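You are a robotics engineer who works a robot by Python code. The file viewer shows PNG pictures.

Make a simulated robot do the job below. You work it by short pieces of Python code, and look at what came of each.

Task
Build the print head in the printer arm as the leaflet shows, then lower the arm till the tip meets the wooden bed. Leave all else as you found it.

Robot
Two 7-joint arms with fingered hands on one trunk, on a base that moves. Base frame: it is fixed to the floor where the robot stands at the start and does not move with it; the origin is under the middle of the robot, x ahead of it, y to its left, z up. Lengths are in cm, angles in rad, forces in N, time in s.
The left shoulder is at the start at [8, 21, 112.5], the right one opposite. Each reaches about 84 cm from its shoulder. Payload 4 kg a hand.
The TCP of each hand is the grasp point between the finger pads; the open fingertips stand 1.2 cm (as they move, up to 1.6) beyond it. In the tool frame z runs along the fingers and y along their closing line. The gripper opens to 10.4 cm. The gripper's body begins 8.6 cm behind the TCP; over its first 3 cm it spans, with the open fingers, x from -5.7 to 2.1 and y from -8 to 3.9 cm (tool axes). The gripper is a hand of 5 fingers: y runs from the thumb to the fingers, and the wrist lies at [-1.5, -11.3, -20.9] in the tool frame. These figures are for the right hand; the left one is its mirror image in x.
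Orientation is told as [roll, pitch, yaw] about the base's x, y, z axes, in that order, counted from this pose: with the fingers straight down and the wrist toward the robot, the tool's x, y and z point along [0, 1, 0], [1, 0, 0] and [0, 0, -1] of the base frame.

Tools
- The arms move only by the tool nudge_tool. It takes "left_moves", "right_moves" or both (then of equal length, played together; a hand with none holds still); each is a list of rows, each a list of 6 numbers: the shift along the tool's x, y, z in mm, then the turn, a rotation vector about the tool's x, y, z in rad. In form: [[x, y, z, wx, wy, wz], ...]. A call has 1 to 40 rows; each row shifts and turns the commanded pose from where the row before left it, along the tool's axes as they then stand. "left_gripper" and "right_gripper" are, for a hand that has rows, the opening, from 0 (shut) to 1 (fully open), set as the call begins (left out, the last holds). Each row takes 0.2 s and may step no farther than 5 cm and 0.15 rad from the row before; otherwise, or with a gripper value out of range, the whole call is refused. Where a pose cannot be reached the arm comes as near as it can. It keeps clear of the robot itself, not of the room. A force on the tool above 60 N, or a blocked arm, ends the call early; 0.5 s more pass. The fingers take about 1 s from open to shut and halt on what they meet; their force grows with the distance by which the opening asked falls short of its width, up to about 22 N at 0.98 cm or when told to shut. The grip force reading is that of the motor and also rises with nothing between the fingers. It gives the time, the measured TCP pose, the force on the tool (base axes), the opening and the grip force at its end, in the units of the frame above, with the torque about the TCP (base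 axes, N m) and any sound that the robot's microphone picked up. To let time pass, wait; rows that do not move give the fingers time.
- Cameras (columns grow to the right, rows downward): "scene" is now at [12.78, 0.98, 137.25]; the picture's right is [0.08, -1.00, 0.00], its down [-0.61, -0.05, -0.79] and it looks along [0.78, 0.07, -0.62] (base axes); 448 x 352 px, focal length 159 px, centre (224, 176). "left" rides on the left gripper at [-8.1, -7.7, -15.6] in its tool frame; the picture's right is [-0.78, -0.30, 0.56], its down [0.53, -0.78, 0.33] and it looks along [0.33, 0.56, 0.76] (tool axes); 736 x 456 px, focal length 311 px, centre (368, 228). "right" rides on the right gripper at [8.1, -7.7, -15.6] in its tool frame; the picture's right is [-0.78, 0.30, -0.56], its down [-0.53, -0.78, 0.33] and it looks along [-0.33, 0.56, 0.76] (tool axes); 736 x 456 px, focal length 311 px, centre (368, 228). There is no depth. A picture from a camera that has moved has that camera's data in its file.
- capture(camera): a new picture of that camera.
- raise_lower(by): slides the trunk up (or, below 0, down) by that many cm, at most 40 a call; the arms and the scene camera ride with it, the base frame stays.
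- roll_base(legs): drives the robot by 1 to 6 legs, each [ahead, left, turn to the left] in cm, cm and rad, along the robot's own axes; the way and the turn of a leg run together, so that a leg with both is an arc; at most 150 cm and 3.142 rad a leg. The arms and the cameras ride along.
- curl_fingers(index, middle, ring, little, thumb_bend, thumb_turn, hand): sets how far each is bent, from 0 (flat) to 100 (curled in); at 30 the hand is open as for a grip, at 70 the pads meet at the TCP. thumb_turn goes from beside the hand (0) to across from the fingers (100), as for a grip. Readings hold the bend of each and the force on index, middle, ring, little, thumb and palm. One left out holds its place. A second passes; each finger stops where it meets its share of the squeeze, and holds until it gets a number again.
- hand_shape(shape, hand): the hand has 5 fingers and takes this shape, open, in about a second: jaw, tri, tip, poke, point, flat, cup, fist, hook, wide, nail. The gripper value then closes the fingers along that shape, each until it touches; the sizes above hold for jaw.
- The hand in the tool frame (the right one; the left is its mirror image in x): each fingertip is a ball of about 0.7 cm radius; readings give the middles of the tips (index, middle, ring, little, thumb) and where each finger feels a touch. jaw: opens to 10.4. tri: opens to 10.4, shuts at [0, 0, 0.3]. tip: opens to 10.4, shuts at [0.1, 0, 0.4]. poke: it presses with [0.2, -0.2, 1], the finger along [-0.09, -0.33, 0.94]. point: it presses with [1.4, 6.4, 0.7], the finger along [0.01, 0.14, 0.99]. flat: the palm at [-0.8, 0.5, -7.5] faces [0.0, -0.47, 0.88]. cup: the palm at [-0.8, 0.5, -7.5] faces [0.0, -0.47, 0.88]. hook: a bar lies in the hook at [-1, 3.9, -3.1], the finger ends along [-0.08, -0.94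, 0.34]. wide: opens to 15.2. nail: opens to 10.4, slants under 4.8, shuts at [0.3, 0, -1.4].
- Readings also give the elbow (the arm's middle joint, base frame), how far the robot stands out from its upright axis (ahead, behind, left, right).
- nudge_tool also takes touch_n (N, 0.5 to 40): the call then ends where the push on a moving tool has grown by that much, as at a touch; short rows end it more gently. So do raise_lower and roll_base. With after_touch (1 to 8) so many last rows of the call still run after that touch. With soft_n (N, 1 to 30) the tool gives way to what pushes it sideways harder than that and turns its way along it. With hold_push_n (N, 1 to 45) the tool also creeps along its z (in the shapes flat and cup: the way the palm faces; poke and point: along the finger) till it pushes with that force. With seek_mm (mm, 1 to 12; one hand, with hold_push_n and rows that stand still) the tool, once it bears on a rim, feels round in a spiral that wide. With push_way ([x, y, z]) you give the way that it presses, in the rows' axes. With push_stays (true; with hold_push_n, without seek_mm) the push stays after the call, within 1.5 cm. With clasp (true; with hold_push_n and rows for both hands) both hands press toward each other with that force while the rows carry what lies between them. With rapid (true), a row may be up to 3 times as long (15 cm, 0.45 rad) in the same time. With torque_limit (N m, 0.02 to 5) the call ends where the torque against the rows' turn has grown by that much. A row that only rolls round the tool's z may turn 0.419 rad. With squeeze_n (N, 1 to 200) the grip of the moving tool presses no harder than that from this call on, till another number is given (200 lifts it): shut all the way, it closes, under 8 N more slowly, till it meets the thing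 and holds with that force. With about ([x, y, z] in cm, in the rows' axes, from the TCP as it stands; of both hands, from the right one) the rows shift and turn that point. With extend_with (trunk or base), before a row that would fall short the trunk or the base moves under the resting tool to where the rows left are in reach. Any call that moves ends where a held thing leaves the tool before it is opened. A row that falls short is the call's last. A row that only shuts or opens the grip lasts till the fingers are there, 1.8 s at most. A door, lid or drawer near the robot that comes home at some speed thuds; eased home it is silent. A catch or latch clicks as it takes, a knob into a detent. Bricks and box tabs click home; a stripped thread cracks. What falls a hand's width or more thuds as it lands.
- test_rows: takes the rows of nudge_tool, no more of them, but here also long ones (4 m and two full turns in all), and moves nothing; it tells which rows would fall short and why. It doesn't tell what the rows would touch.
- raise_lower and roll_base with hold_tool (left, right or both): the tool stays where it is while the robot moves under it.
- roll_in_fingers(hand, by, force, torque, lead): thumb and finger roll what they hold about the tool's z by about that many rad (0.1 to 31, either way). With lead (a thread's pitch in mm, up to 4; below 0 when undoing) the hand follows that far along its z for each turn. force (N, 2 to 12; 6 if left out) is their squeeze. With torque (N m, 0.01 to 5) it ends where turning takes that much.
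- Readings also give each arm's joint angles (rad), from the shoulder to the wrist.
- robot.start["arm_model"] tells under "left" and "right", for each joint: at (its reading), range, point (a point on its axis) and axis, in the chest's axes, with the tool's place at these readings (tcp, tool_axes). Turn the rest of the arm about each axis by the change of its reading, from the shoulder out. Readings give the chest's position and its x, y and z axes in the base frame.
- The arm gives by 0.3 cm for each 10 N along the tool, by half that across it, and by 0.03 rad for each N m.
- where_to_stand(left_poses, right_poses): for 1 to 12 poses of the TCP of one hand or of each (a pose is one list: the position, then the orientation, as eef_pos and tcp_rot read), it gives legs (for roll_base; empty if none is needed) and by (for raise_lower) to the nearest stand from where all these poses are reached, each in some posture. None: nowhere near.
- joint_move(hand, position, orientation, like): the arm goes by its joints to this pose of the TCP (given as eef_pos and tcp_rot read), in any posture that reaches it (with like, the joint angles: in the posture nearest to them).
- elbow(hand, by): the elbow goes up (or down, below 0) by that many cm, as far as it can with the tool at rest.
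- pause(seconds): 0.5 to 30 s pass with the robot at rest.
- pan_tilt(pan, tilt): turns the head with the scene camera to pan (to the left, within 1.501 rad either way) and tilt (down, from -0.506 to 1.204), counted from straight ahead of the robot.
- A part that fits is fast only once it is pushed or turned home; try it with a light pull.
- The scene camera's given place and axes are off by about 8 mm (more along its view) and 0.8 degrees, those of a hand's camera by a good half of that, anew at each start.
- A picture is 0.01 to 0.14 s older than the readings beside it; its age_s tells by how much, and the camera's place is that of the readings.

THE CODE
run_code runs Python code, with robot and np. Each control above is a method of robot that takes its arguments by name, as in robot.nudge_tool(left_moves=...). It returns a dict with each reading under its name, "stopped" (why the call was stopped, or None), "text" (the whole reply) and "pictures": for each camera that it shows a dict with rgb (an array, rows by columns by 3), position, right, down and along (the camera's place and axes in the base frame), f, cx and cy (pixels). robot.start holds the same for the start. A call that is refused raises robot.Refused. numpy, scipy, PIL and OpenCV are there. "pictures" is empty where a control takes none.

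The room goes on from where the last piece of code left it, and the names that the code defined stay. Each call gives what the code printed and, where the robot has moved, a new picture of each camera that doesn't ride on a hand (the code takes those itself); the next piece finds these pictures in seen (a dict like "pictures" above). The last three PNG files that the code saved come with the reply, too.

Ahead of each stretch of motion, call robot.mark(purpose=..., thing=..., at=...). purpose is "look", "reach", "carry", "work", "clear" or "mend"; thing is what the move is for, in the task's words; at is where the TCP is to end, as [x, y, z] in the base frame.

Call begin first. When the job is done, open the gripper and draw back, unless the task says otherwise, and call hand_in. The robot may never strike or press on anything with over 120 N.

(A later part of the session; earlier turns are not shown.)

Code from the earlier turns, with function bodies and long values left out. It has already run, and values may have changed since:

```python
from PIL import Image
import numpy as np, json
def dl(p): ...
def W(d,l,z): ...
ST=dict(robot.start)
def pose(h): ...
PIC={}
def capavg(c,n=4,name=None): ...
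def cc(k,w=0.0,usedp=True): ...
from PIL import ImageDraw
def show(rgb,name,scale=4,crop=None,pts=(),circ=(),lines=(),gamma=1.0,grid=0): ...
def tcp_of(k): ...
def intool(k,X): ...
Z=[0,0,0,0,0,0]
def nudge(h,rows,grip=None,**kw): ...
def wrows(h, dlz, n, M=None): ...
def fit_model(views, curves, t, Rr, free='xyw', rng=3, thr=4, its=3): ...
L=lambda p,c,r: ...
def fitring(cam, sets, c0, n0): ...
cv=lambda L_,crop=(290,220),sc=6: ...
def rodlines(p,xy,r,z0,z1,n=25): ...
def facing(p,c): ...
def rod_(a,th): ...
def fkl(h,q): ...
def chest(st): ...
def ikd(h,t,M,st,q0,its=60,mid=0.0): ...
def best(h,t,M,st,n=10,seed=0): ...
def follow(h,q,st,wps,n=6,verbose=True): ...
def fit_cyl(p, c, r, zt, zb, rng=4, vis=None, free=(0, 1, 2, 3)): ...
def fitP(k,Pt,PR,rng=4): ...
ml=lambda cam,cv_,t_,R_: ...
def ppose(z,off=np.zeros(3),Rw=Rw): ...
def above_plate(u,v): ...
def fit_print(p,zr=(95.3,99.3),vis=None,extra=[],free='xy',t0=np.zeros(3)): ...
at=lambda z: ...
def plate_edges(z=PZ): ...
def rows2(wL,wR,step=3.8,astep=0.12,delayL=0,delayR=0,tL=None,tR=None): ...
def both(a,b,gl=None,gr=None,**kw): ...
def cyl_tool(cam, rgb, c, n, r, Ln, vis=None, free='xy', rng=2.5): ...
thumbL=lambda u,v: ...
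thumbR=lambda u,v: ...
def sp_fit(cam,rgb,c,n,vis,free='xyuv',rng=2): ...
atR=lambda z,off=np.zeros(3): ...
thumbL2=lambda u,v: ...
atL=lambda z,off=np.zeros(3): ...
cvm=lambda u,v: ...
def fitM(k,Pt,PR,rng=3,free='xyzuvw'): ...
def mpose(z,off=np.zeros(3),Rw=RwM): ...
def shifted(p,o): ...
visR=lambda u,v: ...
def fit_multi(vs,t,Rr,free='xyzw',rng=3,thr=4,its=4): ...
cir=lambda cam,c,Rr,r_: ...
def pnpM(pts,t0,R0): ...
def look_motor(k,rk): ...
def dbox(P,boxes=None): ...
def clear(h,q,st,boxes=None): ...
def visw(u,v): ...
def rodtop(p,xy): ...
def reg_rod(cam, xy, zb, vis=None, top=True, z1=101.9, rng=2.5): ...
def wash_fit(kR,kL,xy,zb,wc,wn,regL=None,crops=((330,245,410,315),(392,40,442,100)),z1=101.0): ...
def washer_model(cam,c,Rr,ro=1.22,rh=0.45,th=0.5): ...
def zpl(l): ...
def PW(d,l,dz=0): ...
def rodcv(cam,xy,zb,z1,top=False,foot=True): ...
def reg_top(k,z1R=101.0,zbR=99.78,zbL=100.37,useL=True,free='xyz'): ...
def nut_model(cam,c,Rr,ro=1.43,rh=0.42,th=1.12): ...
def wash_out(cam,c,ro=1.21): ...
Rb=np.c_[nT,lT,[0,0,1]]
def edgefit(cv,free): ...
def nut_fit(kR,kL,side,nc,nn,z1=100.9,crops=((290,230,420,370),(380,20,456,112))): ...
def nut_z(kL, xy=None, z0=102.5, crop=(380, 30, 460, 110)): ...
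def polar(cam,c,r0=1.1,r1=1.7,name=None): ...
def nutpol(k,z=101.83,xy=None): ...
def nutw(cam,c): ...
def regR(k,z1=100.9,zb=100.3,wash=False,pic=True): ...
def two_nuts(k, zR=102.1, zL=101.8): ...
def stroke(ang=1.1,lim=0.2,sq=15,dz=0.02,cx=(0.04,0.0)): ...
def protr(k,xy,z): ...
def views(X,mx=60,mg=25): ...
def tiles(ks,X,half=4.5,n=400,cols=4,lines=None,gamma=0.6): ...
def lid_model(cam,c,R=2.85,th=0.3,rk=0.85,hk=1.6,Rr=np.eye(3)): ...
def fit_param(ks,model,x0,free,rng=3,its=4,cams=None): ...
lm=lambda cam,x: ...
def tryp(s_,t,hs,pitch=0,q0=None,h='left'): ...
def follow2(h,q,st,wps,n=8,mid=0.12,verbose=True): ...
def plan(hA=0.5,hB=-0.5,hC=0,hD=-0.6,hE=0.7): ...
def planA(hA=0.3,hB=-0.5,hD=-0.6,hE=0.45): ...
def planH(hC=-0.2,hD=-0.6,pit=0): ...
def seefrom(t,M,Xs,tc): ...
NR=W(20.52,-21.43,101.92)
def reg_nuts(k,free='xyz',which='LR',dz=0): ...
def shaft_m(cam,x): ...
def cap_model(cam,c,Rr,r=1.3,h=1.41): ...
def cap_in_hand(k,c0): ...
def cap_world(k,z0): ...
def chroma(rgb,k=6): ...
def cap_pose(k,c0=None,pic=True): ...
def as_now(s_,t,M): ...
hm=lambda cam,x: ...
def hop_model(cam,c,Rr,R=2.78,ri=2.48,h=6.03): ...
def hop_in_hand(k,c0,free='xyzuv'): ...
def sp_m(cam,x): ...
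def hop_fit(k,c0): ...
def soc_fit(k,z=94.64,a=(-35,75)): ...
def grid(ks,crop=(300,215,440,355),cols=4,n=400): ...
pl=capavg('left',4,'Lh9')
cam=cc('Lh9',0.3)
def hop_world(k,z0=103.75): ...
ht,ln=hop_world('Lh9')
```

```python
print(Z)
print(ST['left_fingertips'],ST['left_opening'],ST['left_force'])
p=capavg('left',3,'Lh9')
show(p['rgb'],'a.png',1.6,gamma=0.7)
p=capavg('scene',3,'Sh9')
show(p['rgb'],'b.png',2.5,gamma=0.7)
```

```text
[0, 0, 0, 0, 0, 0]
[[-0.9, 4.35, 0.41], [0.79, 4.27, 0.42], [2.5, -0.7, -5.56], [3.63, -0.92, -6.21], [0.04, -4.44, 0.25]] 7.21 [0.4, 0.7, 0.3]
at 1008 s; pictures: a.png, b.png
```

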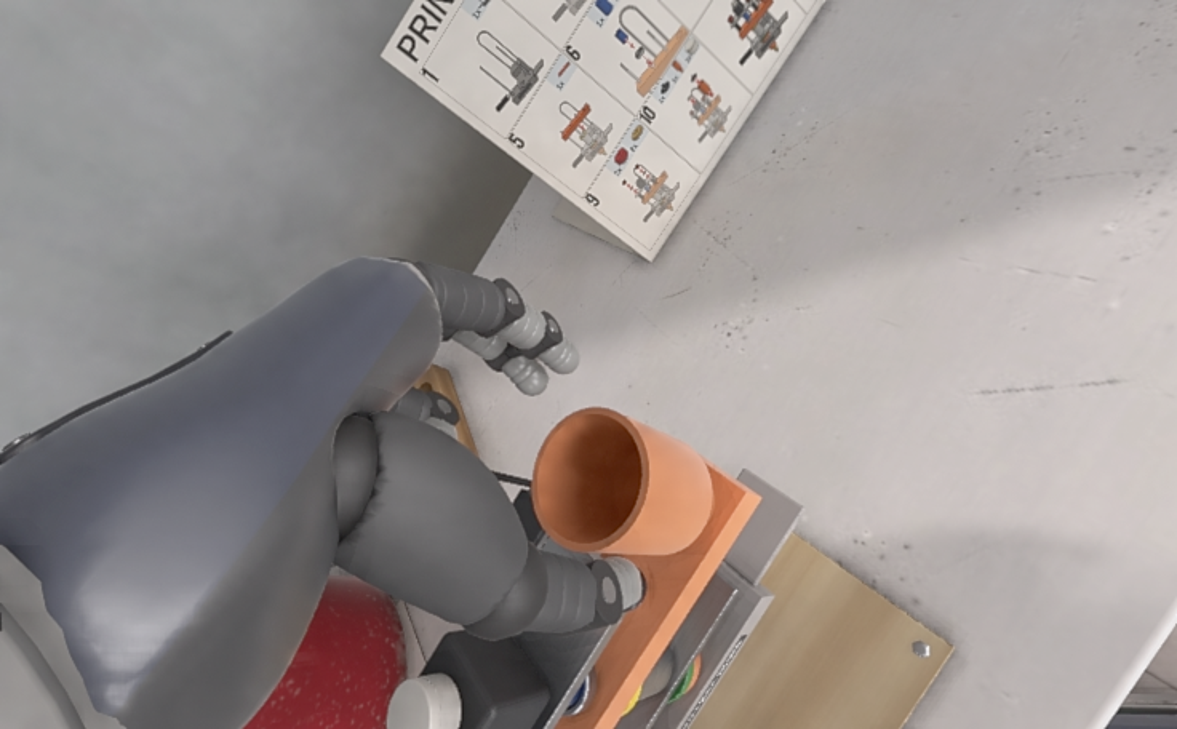

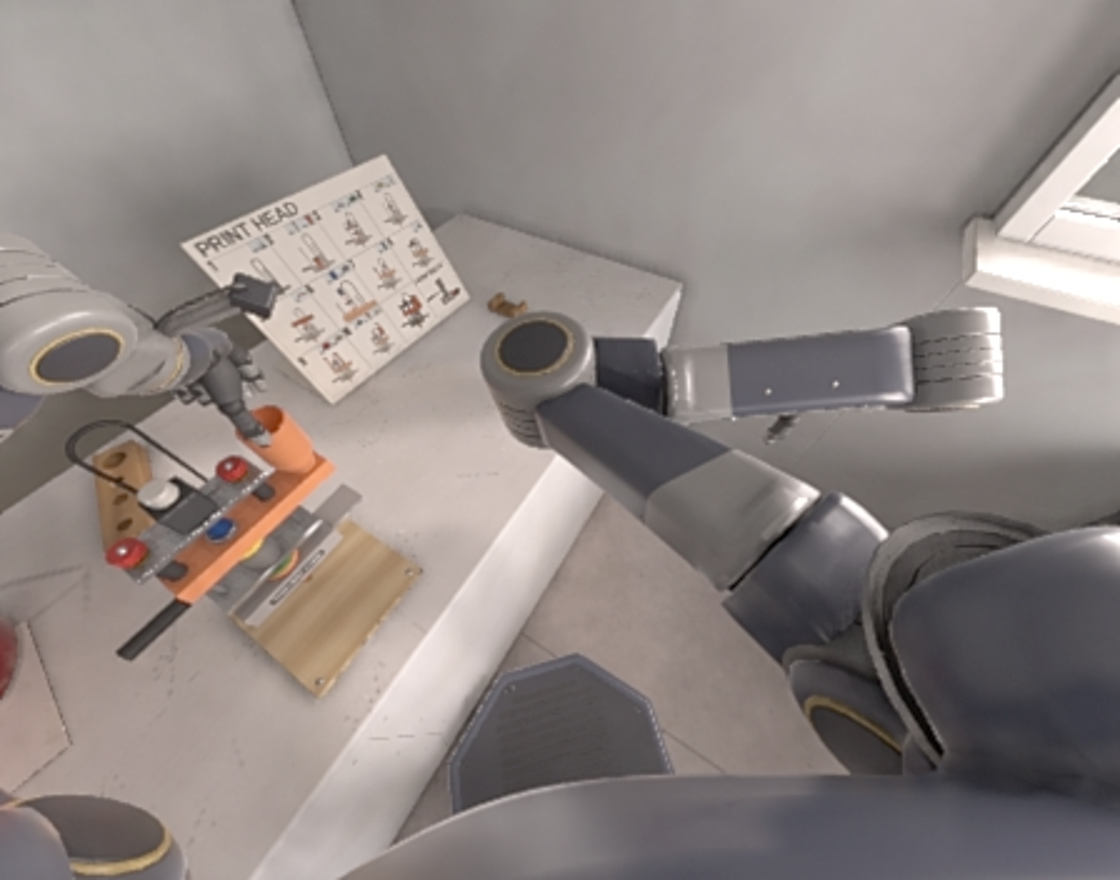

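```python
top,_=hop_world('Lh9')
print(intool('Lh9',top))
t,M=pose('left')
robot.mark(purpose='work',thing='orange hopper',at=[float(x) for x in top+[0,0,1.0]])
r=nudge('left',[[2.75,-0.45,-3.5,0,0,0],[2.75,-0.45,0,0,0,0],Z,Z],grip=0.35)
print(ST['left_fingertips'])
p=capavg('left',3,'Lh10')
top,ln=hop_world('Lh10');print(intool('Lh10',top))
show(p['rgb'],'a.png',4,(250,180,500,400),gamma=0.7,lines=ln)
```

```text
Lh9 top [ 20.46 -26.84 103.73] axis [0.   0.01 1.  ] at the plate [ 20.44 -26.9   94.63] (0.13, 153)
[ 0.55 -0.09  1.34]
left stop:  | dlz [ 20.47 -26.98 105.32] rot [0.015, 0.004, -0.503] F [-1.0, -0.7, 0.3] M [0.02, 0.04, 0.02] open 3.77 grip 6.4 t 1009.4
   left_mean force : [-0.1, 0.07, -0.14]
[[-0.87, 2.45, 0.3], [0.91, 2.51, 0.3], [2.6, -0.69, -5.66], [3.6, -0.78, -6.24], [-0.11, -2.37, 0.21]]
Lh10 top [ 20.46 -26.94 103.73] axis [0.   0.01 1.  ] at the plate [ 20.44 -27.01  94.63] (0.13, 135)
[-0.05 -0.04  1.6 ]
at 1009 s; pictures: scene, a.png
```

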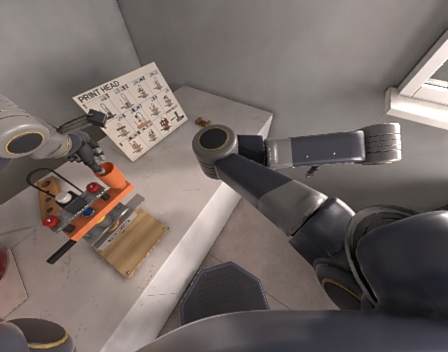

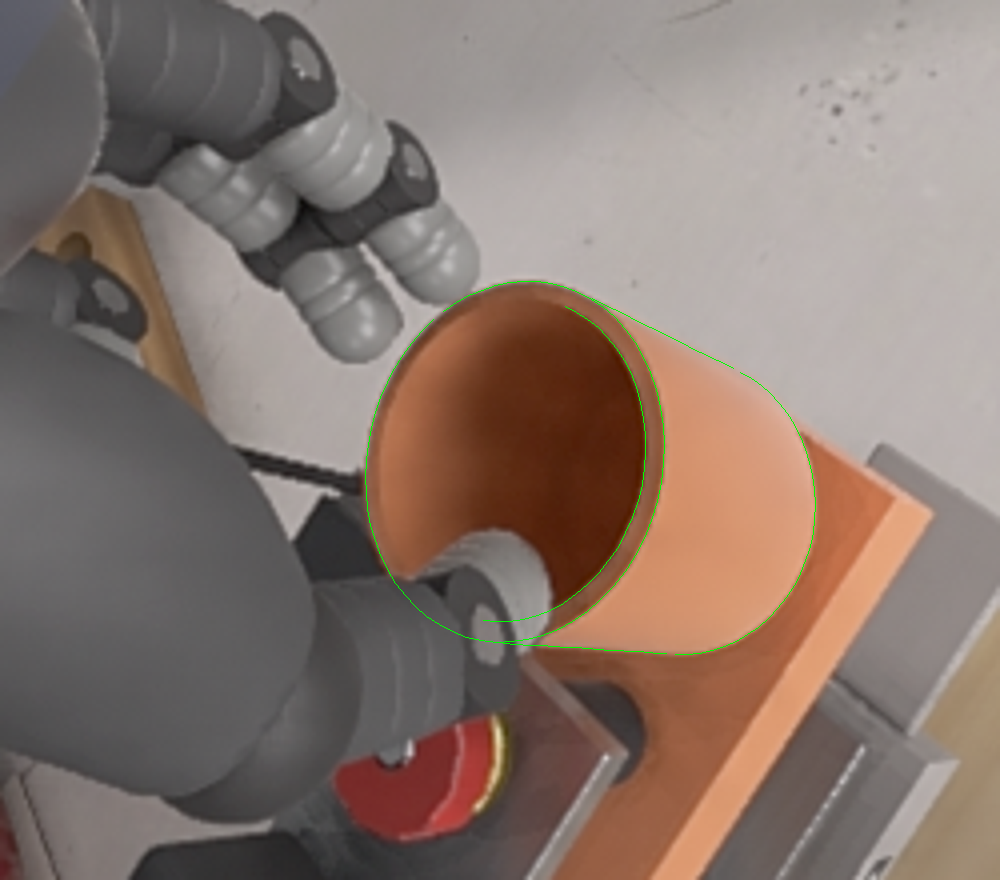

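```python
r=nudge('left',[[-0.4,-1.6,3.0,0,0,0]]+[[0,0,1.2,0,0,0]]*10,touch_n=16)
print(r['text'])
p=capavg('left',3,'Lh11')
top,ln=hop_world('Lh11');print(intool('Lh11',top))
show(p['rgb'],'a.png',4,(250,180,500,400),gamma=0.7,lines=ln)
```

```text
left stop:  | dlz [ 20.37 -26.81 104.54] rot [0.006, -0.014, -0.501] F [1.4, -0.1, 13.9] M [-0.26, -0.37, -0.02] open 3.56 grip 0.1 t 1011.8
   left_touch : [[-1.01, 2.59, 1.24], None, None, None, None]
time_s: 1011.8
left_eef_pos: [73.62, -1.1, 104.54]
left_tcp_rot: [0.006, -0.014, -0.143]
left_force: [1.4, -0.1, 13.9]
left_moment: [-0.26, -0.37, -0.02]
left_opening: 3.56
left_finger_force: 0.1
left_shape: tri
left_bend: [56.0, 56.0, 95.0, 96.0, 56.0, 100.0]
left_finger forces: [14.2, 0.0, 0.1, 0.0, 0.2, 0.0]
left_fingertips: [[-0.97, 2.57, 0.36], [0.81, 2.5, 0.39], [2.51, -0.7, -5.49], [3.71, -0.84, -6.12], [-0.04, -2.65, 0.32]]
left_touch: [[-1.01, 2.59, 1.24], -, -, -, -]
left_joint angles: [1.038, 1.62, -1.237, 1.986, 1.129, -1.616, 1.152]
left_elbow: [59.29, 30.69, 117.22]
right_eef_pos: [38.4, -53.05, 98.06]
right_tcp_rot: [0.0, 0.002, -0.718]
right_force: [0.0, 0.0, 0.1]
right_moment: [0.01, 0.01, 0.01]
right_opening: 4.12
right_finger_force: 0.0
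right_shape: tip
right_bend: [53.0, 93.0, 95.0, 96.0, 54.0, 100.0]
right_finger forces: [0.0, 0.1, 0.0, 0.1, 0.1, 0.0]
right_fingertips: [[-0.05, 2.87, 0.38], [-0.82, -0.44, -4.77], [-2.5, -0.65, -5.65], [-3.6, -0.83, -6.16], [0.01, -2.89, 0.26]]
right_joint angles: [-0.417, 1.531, 1.428, 2.236, -0.979, -1.653, -1.45]
right_elbow: [48.63, -24.53, 114.94]
left joints allow a turn about the tool's z of: [2.793, -0.873]
trunk travel left (down, up): [-54.1, 29.9]
robot x, y, heading: [19.94, -4.07, -0.425]
stands out: [53.6, 27.0, 54.7, 43.9]
chest position: [20.2, -4.0, 116.61]
chest axes: [[0.9123, -0.4094, -0.0013], [0.4094, 0.9123, 0.0], [0.0012, -0.0005, 1.0]]
head pan, tilt: [-0.25, 0.949]
Lh11 top [ 20.57 -26.89 103.79] axis [ 0.01 -0.    1.  ] at the plate [ 20.44 -26.88  94.7 ] (0.13, 128)
[-0.07  0.17  0.75]
at 1012 s; pictures: scene, a.png
```

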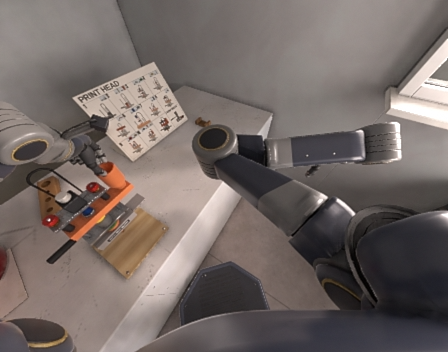

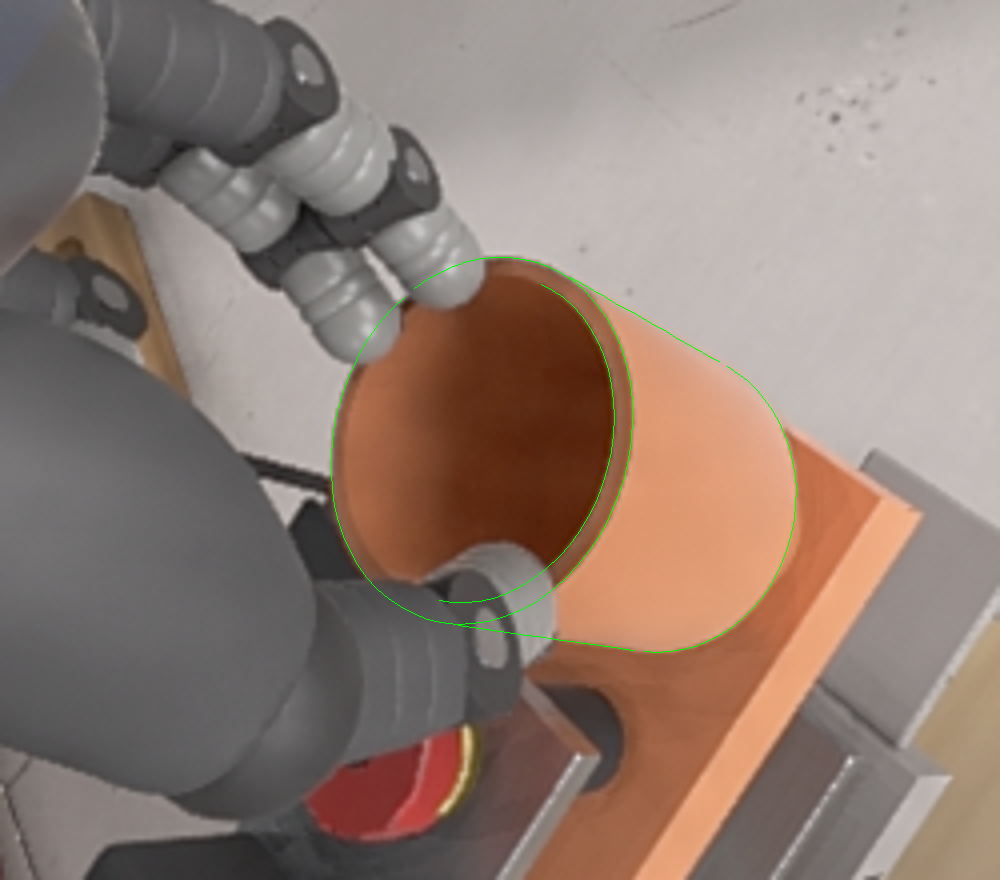

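```python
r=nudge('left',[[-0.2,0.4,0.8,0,0,0]]*4+[[0,0,0.8,0,0,0]]*2,touch_n=9)
print(r['left_finger forces'],r['left_fingertips'])
p=capavg('left',3,'Lh12')
top,ln=hop_world('Lh12');print(intool('Lh12',top))
show(p['rgb'],'a.png',4,(250,180,500,400),gamma=0.7,lines=ln)
```

```text
left stop:  | dlz [ 20.5  -26.81 104.42] rot [0.006, -0.019, -0.501] F [-0.7, 1.4, 21.6] M [-0.17, -0.34, 0.03] open 3.72 grip 0.2 t 1013.4
   left_touch : [[-1.1, 2.55, 1.04], [1.25, 2.28, 1.11], None, None, [0.04, -2.74, 1.04]]
[13.7, 3.5, 0.0, 0.0, 4.2, 0.1] [[-0.86, 2.43, 0.27], [0.9, 2.47, 0.28], [2.51, -0.7, -5.49], [3.71, -0.84, -6.12], [0.03, -2.67, 0.34]]
Lh12 top [ 20.55 -26.94 103.77] axis [ 0.01 -0.    1.  ] at the plate [ 20.47 -26.94  94.67] (0.13, 122)
[-0.05  0.03  0.65]
at 1013 s; pictures: scene, a.png
```

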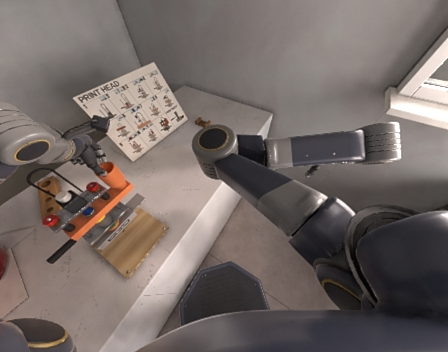

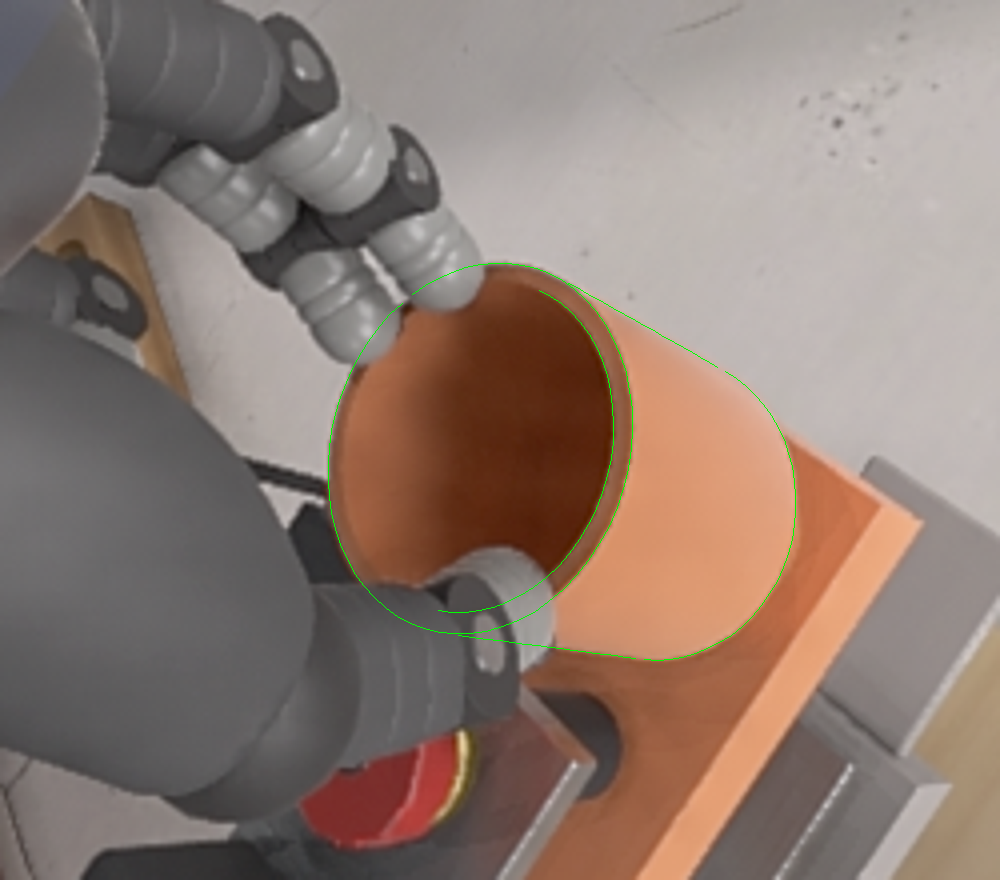

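```python
print(list(PIC.keys()))
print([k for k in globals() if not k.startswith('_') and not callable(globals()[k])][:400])
import os;print(sorted(os.listdir('.')))
```

```text
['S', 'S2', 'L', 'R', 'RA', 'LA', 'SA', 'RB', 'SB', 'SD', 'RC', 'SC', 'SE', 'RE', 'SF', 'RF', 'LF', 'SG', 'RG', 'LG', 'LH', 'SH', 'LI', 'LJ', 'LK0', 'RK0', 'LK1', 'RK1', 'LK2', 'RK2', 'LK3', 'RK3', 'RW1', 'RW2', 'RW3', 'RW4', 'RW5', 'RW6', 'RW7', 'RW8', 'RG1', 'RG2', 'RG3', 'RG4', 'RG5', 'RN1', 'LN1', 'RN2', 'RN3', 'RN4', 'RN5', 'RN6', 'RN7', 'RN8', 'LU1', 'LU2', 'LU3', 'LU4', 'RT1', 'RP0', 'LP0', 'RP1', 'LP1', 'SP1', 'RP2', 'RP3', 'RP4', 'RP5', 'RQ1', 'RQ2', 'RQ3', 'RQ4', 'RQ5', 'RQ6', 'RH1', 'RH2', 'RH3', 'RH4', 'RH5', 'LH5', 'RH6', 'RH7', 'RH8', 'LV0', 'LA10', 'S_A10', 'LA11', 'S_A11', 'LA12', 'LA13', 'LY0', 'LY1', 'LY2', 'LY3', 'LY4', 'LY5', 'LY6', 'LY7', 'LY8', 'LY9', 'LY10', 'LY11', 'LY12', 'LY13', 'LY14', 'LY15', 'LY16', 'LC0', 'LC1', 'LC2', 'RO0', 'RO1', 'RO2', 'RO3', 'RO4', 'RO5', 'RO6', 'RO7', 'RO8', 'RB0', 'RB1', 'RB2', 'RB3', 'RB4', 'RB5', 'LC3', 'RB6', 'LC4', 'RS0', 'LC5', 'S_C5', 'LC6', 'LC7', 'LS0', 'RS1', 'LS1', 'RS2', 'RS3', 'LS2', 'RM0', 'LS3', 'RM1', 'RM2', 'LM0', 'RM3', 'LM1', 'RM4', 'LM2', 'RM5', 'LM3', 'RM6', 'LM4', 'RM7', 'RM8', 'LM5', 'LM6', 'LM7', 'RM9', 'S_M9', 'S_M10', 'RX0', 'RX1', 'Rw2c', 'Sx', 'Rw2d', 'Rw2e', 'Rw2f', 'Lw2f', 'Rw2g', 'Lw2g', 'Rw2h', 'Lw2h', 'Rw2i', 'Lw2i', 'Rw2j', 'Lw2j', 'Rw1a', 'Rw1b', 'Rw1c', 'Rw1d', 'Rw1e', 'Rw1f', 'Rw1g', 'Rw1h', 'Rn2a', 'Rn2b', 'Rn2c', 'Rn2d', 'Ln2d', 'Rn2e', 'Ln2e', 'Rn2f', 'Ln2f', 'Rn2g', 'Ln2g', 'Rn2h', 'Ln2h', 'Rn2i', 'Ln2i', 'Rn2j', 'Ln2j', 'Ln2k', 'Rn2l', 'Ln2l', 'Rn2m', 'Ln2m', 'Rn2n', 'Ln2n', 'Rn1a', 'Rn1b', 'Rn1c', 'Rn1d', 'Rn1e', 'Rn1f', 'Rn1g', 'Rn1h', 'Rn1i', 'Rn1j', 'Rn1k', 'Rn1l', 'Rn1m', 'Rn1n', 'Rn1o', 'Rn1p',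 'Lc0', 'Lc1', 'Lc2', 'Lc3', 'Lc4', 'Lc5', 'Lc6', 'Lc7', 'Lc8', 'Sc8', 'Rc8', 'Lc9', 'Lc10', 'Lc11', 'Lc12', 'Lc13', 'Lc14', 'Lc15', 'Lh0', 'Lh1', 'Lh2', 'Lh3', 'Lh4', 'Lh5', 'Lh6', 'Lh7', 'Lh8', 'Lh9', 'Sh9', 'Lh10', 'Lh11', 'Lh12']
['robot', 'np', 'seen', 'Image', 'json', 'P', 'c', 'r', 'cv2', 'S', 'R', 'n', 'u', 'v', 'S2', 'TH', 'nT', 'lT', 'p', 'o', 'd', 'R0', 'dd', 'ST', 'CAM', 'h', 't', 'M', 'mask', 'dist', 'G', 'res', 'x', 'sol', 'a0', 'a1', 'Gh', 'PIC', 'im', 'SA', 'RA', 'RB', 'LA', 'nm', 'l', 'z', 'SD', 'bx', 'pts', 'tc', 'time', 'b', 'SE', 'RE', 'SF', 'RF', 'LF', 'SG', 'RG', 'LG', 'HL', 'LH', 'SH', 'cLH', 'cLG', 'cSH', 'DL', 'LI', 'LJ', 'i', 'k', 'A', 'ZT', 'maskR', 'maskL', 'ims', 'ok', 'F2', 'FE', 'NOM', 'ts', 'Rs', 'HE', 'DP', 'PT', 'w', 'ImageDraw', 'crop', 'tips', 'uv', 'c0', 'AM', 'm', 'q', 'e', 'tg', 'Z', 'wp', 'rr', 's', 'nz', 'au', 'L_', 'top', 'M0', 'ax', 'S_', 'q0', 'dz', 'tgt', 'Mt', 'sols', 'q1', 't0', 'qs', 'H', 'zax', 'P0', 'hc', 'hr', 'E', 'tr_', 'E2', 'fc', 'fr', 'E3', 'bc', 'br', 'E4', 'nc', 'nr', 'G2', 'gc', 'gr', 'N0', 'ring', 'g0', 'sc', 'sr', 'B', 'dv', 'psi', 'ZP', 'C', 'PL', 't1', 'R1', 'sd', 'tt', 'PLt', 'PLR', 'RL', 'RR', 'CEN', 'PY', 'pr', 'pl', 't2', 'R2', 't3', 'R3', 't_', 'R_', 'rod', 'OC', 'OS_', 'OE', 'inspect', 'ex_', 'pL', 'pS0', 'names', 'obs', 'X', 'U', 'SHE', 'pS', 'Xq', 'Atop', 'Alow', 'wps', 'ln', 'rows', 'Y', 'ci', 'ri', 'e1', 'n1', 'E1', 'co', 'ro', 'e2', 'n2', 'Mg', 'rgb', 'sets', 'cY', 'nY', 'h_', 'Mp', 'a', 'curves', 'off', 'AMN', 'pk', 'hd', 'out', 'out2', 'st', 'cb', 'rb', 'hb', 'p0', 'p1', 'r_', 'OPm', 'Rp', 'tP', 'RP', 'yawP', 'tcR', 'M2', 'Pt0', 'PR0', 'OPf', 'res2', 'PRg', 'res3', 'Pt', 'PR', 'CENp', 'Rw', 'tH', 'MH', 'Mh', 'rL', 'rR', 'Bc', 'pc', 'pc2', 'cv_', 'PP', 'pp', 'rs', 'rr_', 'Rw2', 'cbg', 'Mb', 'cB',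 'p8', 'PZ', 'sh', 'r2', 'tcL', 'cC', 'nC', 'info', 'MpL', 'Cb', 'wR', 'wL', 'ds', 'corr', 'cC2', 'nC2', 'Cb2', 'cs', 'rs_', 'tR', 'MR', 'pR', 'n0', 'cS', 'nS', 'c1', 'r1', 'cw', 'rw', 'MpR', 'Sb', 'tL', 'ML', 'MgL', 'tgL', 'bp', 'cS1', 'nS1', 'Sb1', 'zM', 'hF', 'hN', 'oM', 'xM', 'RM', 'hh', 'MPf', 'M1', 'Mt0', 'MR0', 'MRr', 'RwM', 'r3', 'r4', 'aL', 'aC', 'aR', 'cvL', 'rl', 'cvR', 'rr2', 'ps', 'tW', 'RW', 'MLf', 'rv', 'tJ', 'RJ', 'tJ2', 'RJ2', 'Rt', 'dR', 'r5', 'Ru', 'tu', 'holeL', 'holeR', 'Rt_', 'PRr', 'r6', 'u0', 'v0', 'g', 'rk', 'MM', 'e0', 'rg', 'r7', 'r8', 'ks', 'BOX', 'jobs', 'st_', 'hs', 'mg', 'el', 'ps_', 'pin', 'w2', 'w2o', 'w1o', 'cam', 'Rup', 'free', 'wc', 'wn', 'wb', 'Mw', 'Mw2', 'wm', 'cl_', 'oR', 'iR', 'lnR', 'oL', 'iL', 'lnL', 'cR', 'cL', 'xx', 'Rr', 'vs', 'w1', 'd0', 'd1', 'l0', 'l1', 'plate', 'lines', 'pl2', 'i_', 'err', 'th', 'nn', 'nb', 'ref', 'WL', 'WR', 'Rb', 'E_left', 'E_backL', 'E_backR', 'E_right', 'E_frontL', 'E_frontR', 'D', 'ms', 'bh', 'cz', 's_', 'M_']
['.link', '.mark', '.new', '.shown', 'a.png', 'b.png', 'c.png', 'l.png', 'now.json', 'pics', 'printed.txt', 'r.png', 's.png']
at 1013 s; pictures: none, as the robot has not moved
```

```python
print(list(ST.keys())[:0])
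# leaflet approx position: find by triangulating from Lh9 (panel 10)
cam=cc('Lh9',0.3)
for k in ['RA','LA','RB','RC','RE','RF','LF','RG','LG','LH','LI','LJ']:
    pass
ks=['R','RA','RB','RC','RE','RF','RG','RK0','RK1','RK2','RK3','RW1','LG','LH','LI','LJ']
im=Image.new('RGB',(368*4,228*4))
for i,k in enumerate(ks):
    a=Image.fromarray(np.asarray(PIC[k]['rgb']).astype(np.uint8)).resize((368,228));ImageDraw.Draw(a).text((3,3),k,fill='yellow');im.paste(a,(368*(i%4),228*(i//4)))
im.save('a.png')
ks=['Lh0','Lh1','Lh2','Lh3','Lh4','Lh5','Lh6','Lh7','Lh8']
im=Image.new('RGB',(490*3,304*3))
for i,k in enumerate(ks):
    a=Image.fromarray(np.asarray(PIC[k]['rgb']).astype(np.uint8)).resize((490,304));ImageDraw.Draw(a).text((3,3),k,fill='yellow');im.paste(a,(490*(i%3),304*(i//3)))
im.save('b.png')
```

```text
[]
at 1013 s; pictures: a.png, b.png
```

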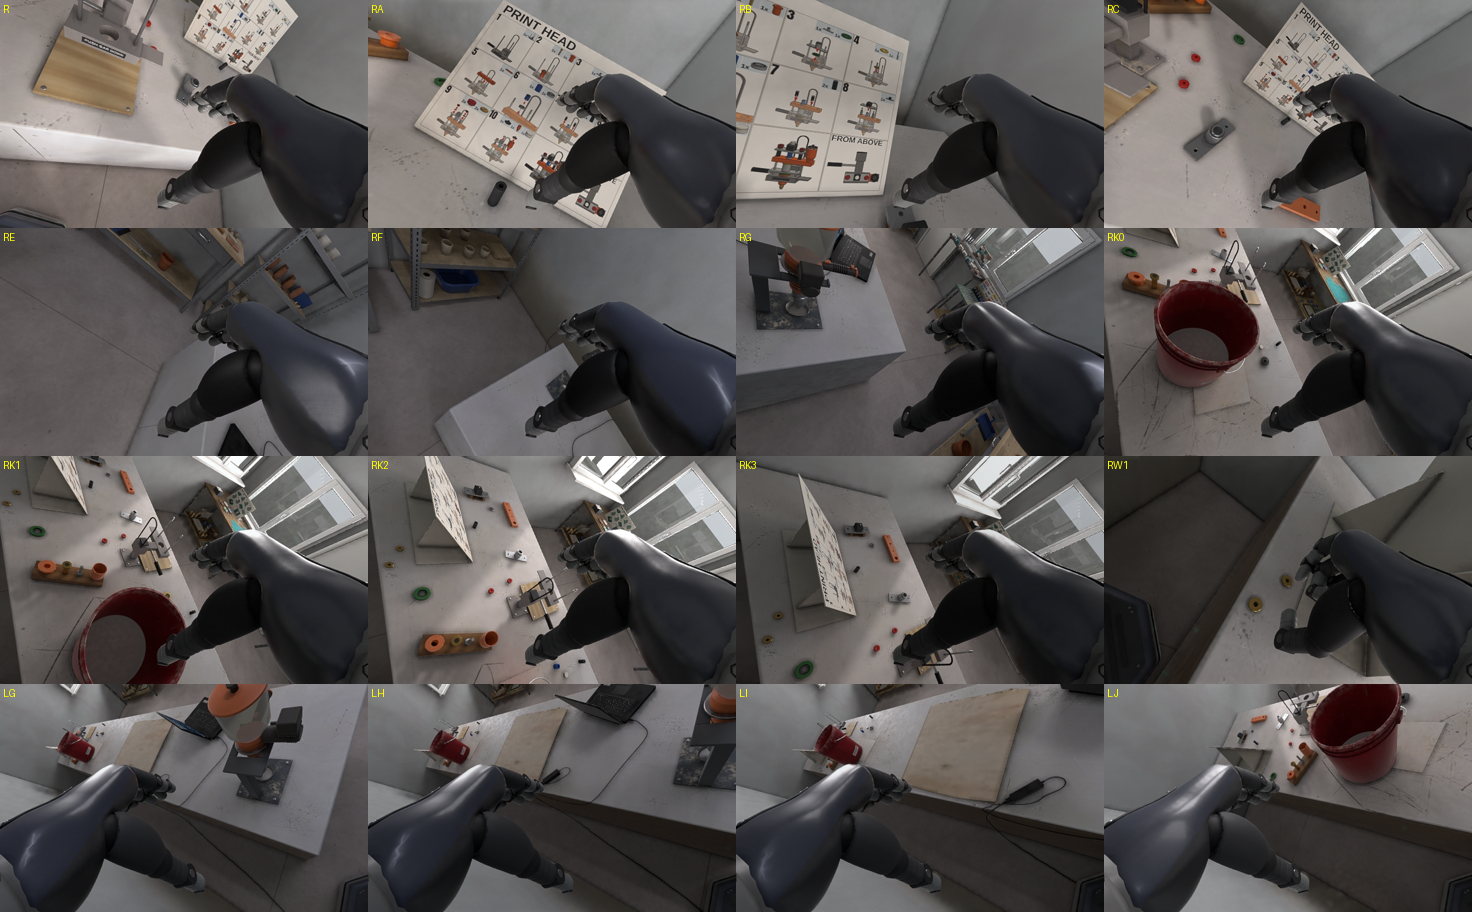

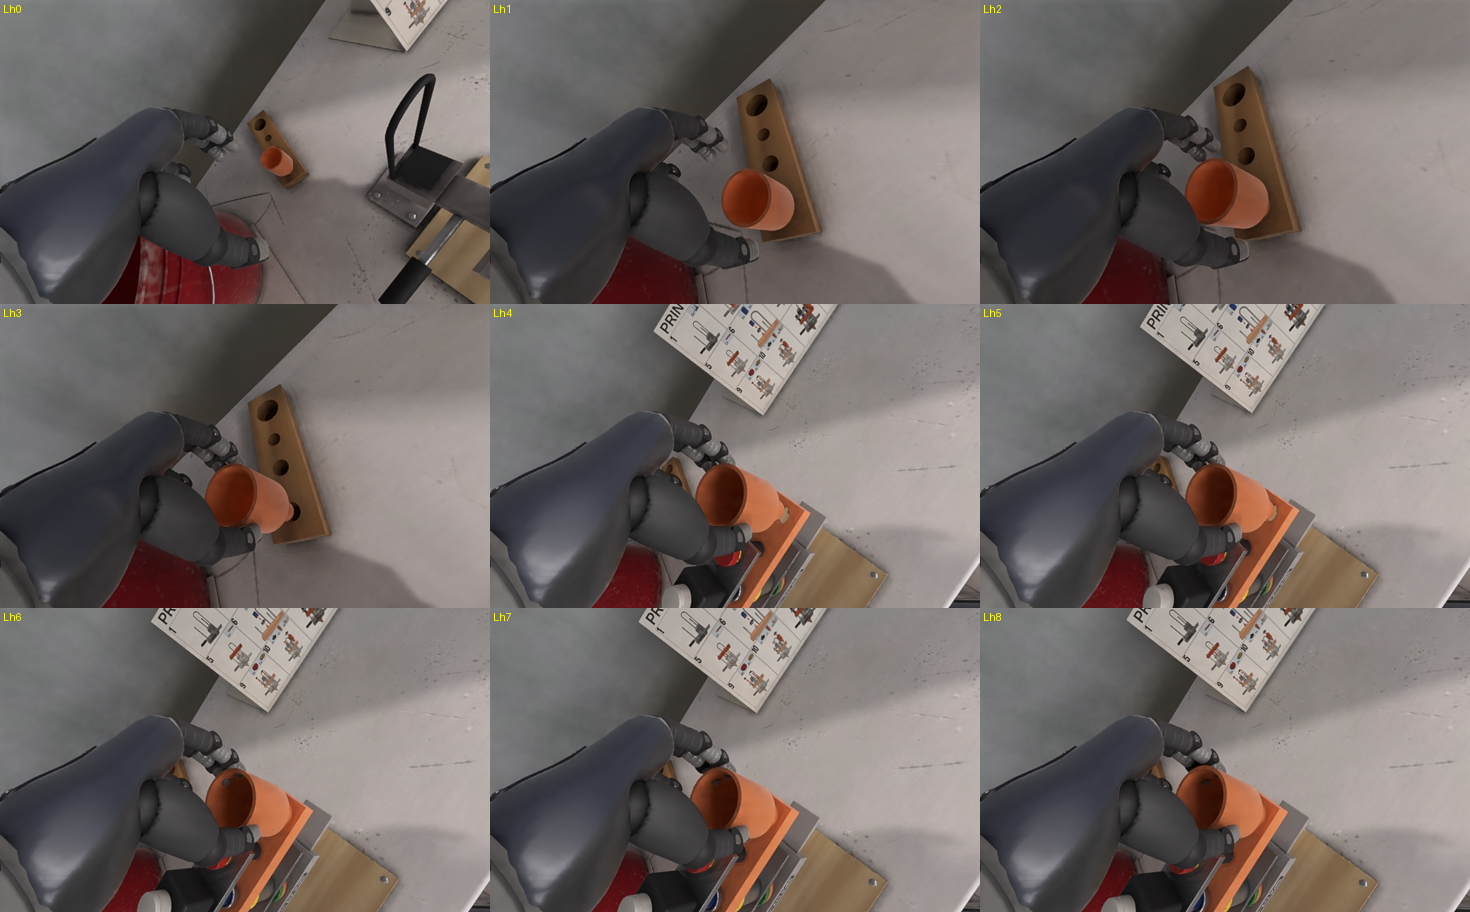

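```python
a=show(PIC['RA']['rgb'],None,6,(205,200,345,340),gamma=0.6)
b=show(PIC['RB']['rgb'],None,6,(15,250,175,390),gamma=0.6)
im=Image.new('RGB',(a.width+b.width,a.height));im.paste(a,(0,0));im.paste(b,(a.width,0));im.save('a.png')
im=Image.new('RGB',(1600,800))
for i,k in enumerate(['Lh3','Lh4','Lh5','Lh6','Lh7','Lh8','Lh9','Lh12']):
    a=show(PIC[k]['rgb'],None,2,(290,210,490,410),gamma=0.7);ImageDraw.Draw(a).text((3,3),k,fill='yellow');im.paste(a,(400*(i%4),400*(i//4)))
im.save('b.png')
p=capavg('scene',6,'Sh12');pr=capavg('right',3,'Rh12')
a=show(p['rgb'],None,8,(60,140,160,240),gamma=0.8);b=show(pr['rgb'],None,1.2,gamma=0.7)
im=Image.new('RGB',(a.width+b.width,a.height));im.paste(a,(0,0));im.paste(b,(a.width,0));im.save('c.png')
```

```text
at 1013 s; pictures: a.png, b.png, c.png
```

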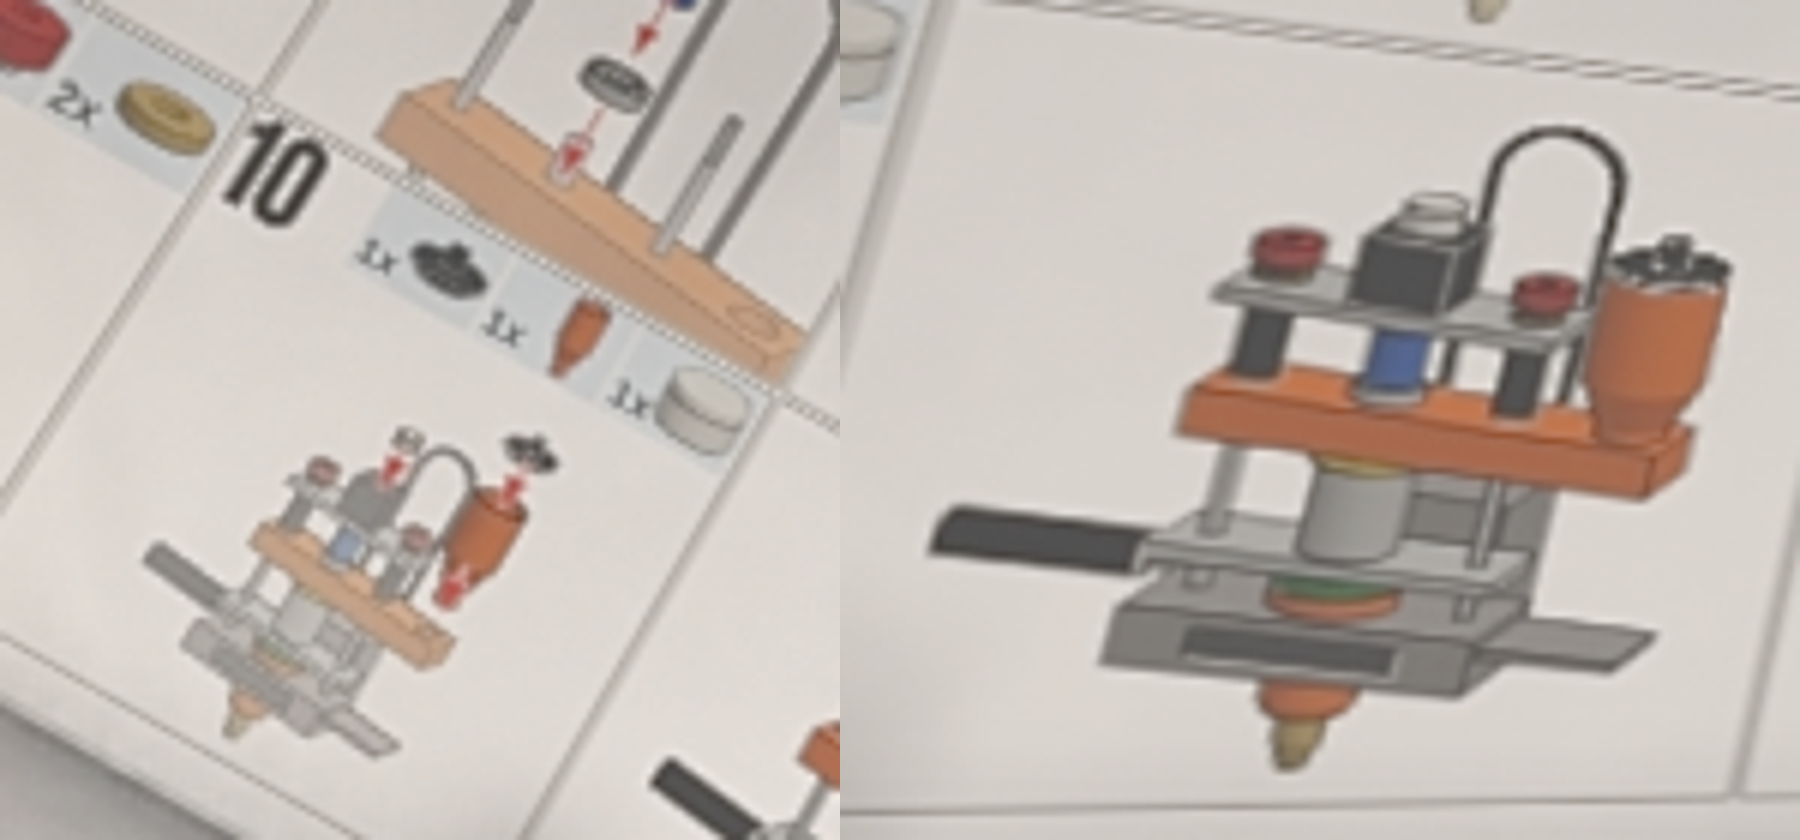

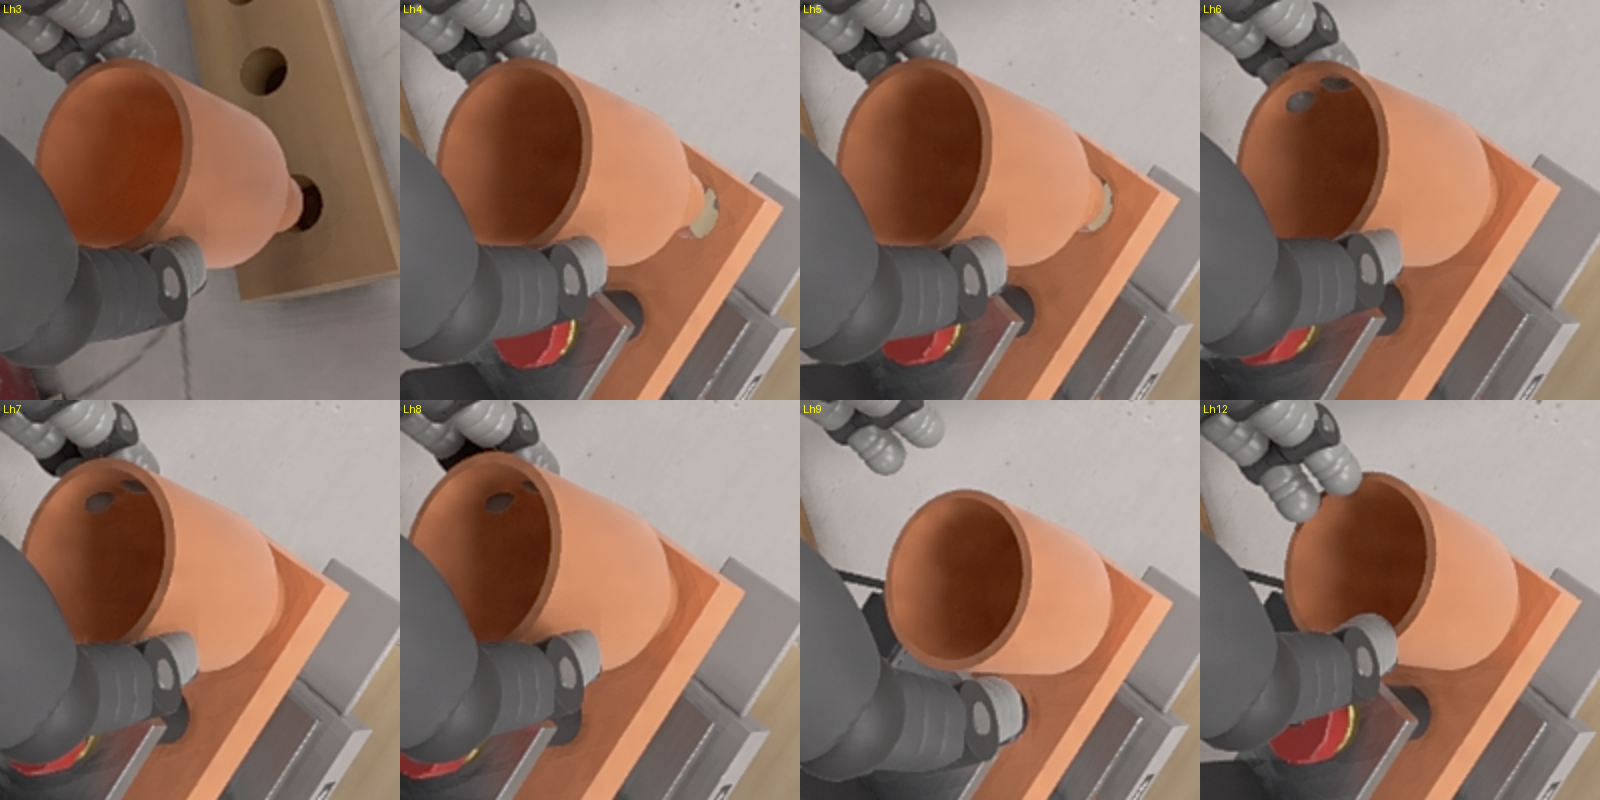

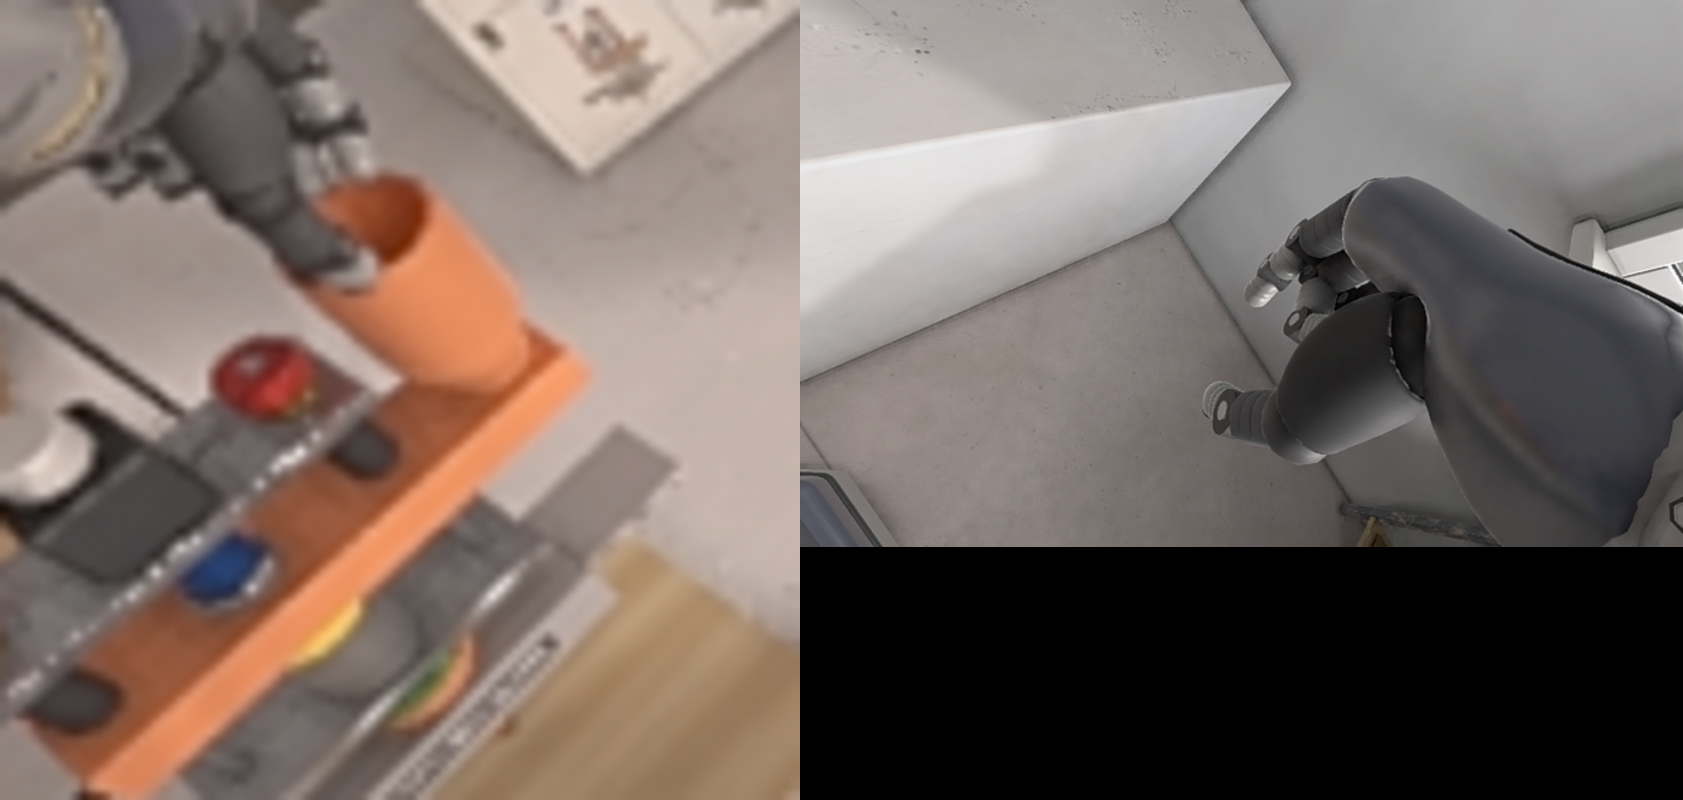

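```python
r=nudge('left',[[0,0.1,0.8,0,0,0]]*6,touch_n=8)
print(r['left_finger forces'],r['left_fingertips'])
p=capavg('left',3,'Lh13')
top,ln=hop_world('Lh13');print(intool('Lh13',top))
show(p['rgb'],'a.png',4,(250,180,500,400),gamma=0.7,lines=ln)
```

```text
left stop:  | dlz [ 20.54 -26.93 103.94] rot [0.008, -0.019, -0.502] F [-0.1, 0.2, 20.8] M [-0.23, -0.32, 0.02] open 3.44 grip 0.1 t 1015.1
   left_touch : [[-1.12, 2.73, 1.26], [1.17, 2.49, 1.15], None, None, [-0.06, -2.52, 1.08]]
[16.4, 0.4, 0.0, 0.0, 3.5, 0.0] [[-0.89, 2.55, 0.53], [0.95, 2.6, 0.36], [2.51, -0.7, -5.49], [3.71, -0.84, -6.12], [0.02, -2.46, 0.32]]
Lh13 top [ 20.73 -27.08 103.19] axis [ 0.03 -0.02  1.  ] at the plate [ 20.46 -26.89  94.1 ] (0.14, 124)
[-0.07  0.23  0.73]
at 1015 s; pictures: scene, a.png
```

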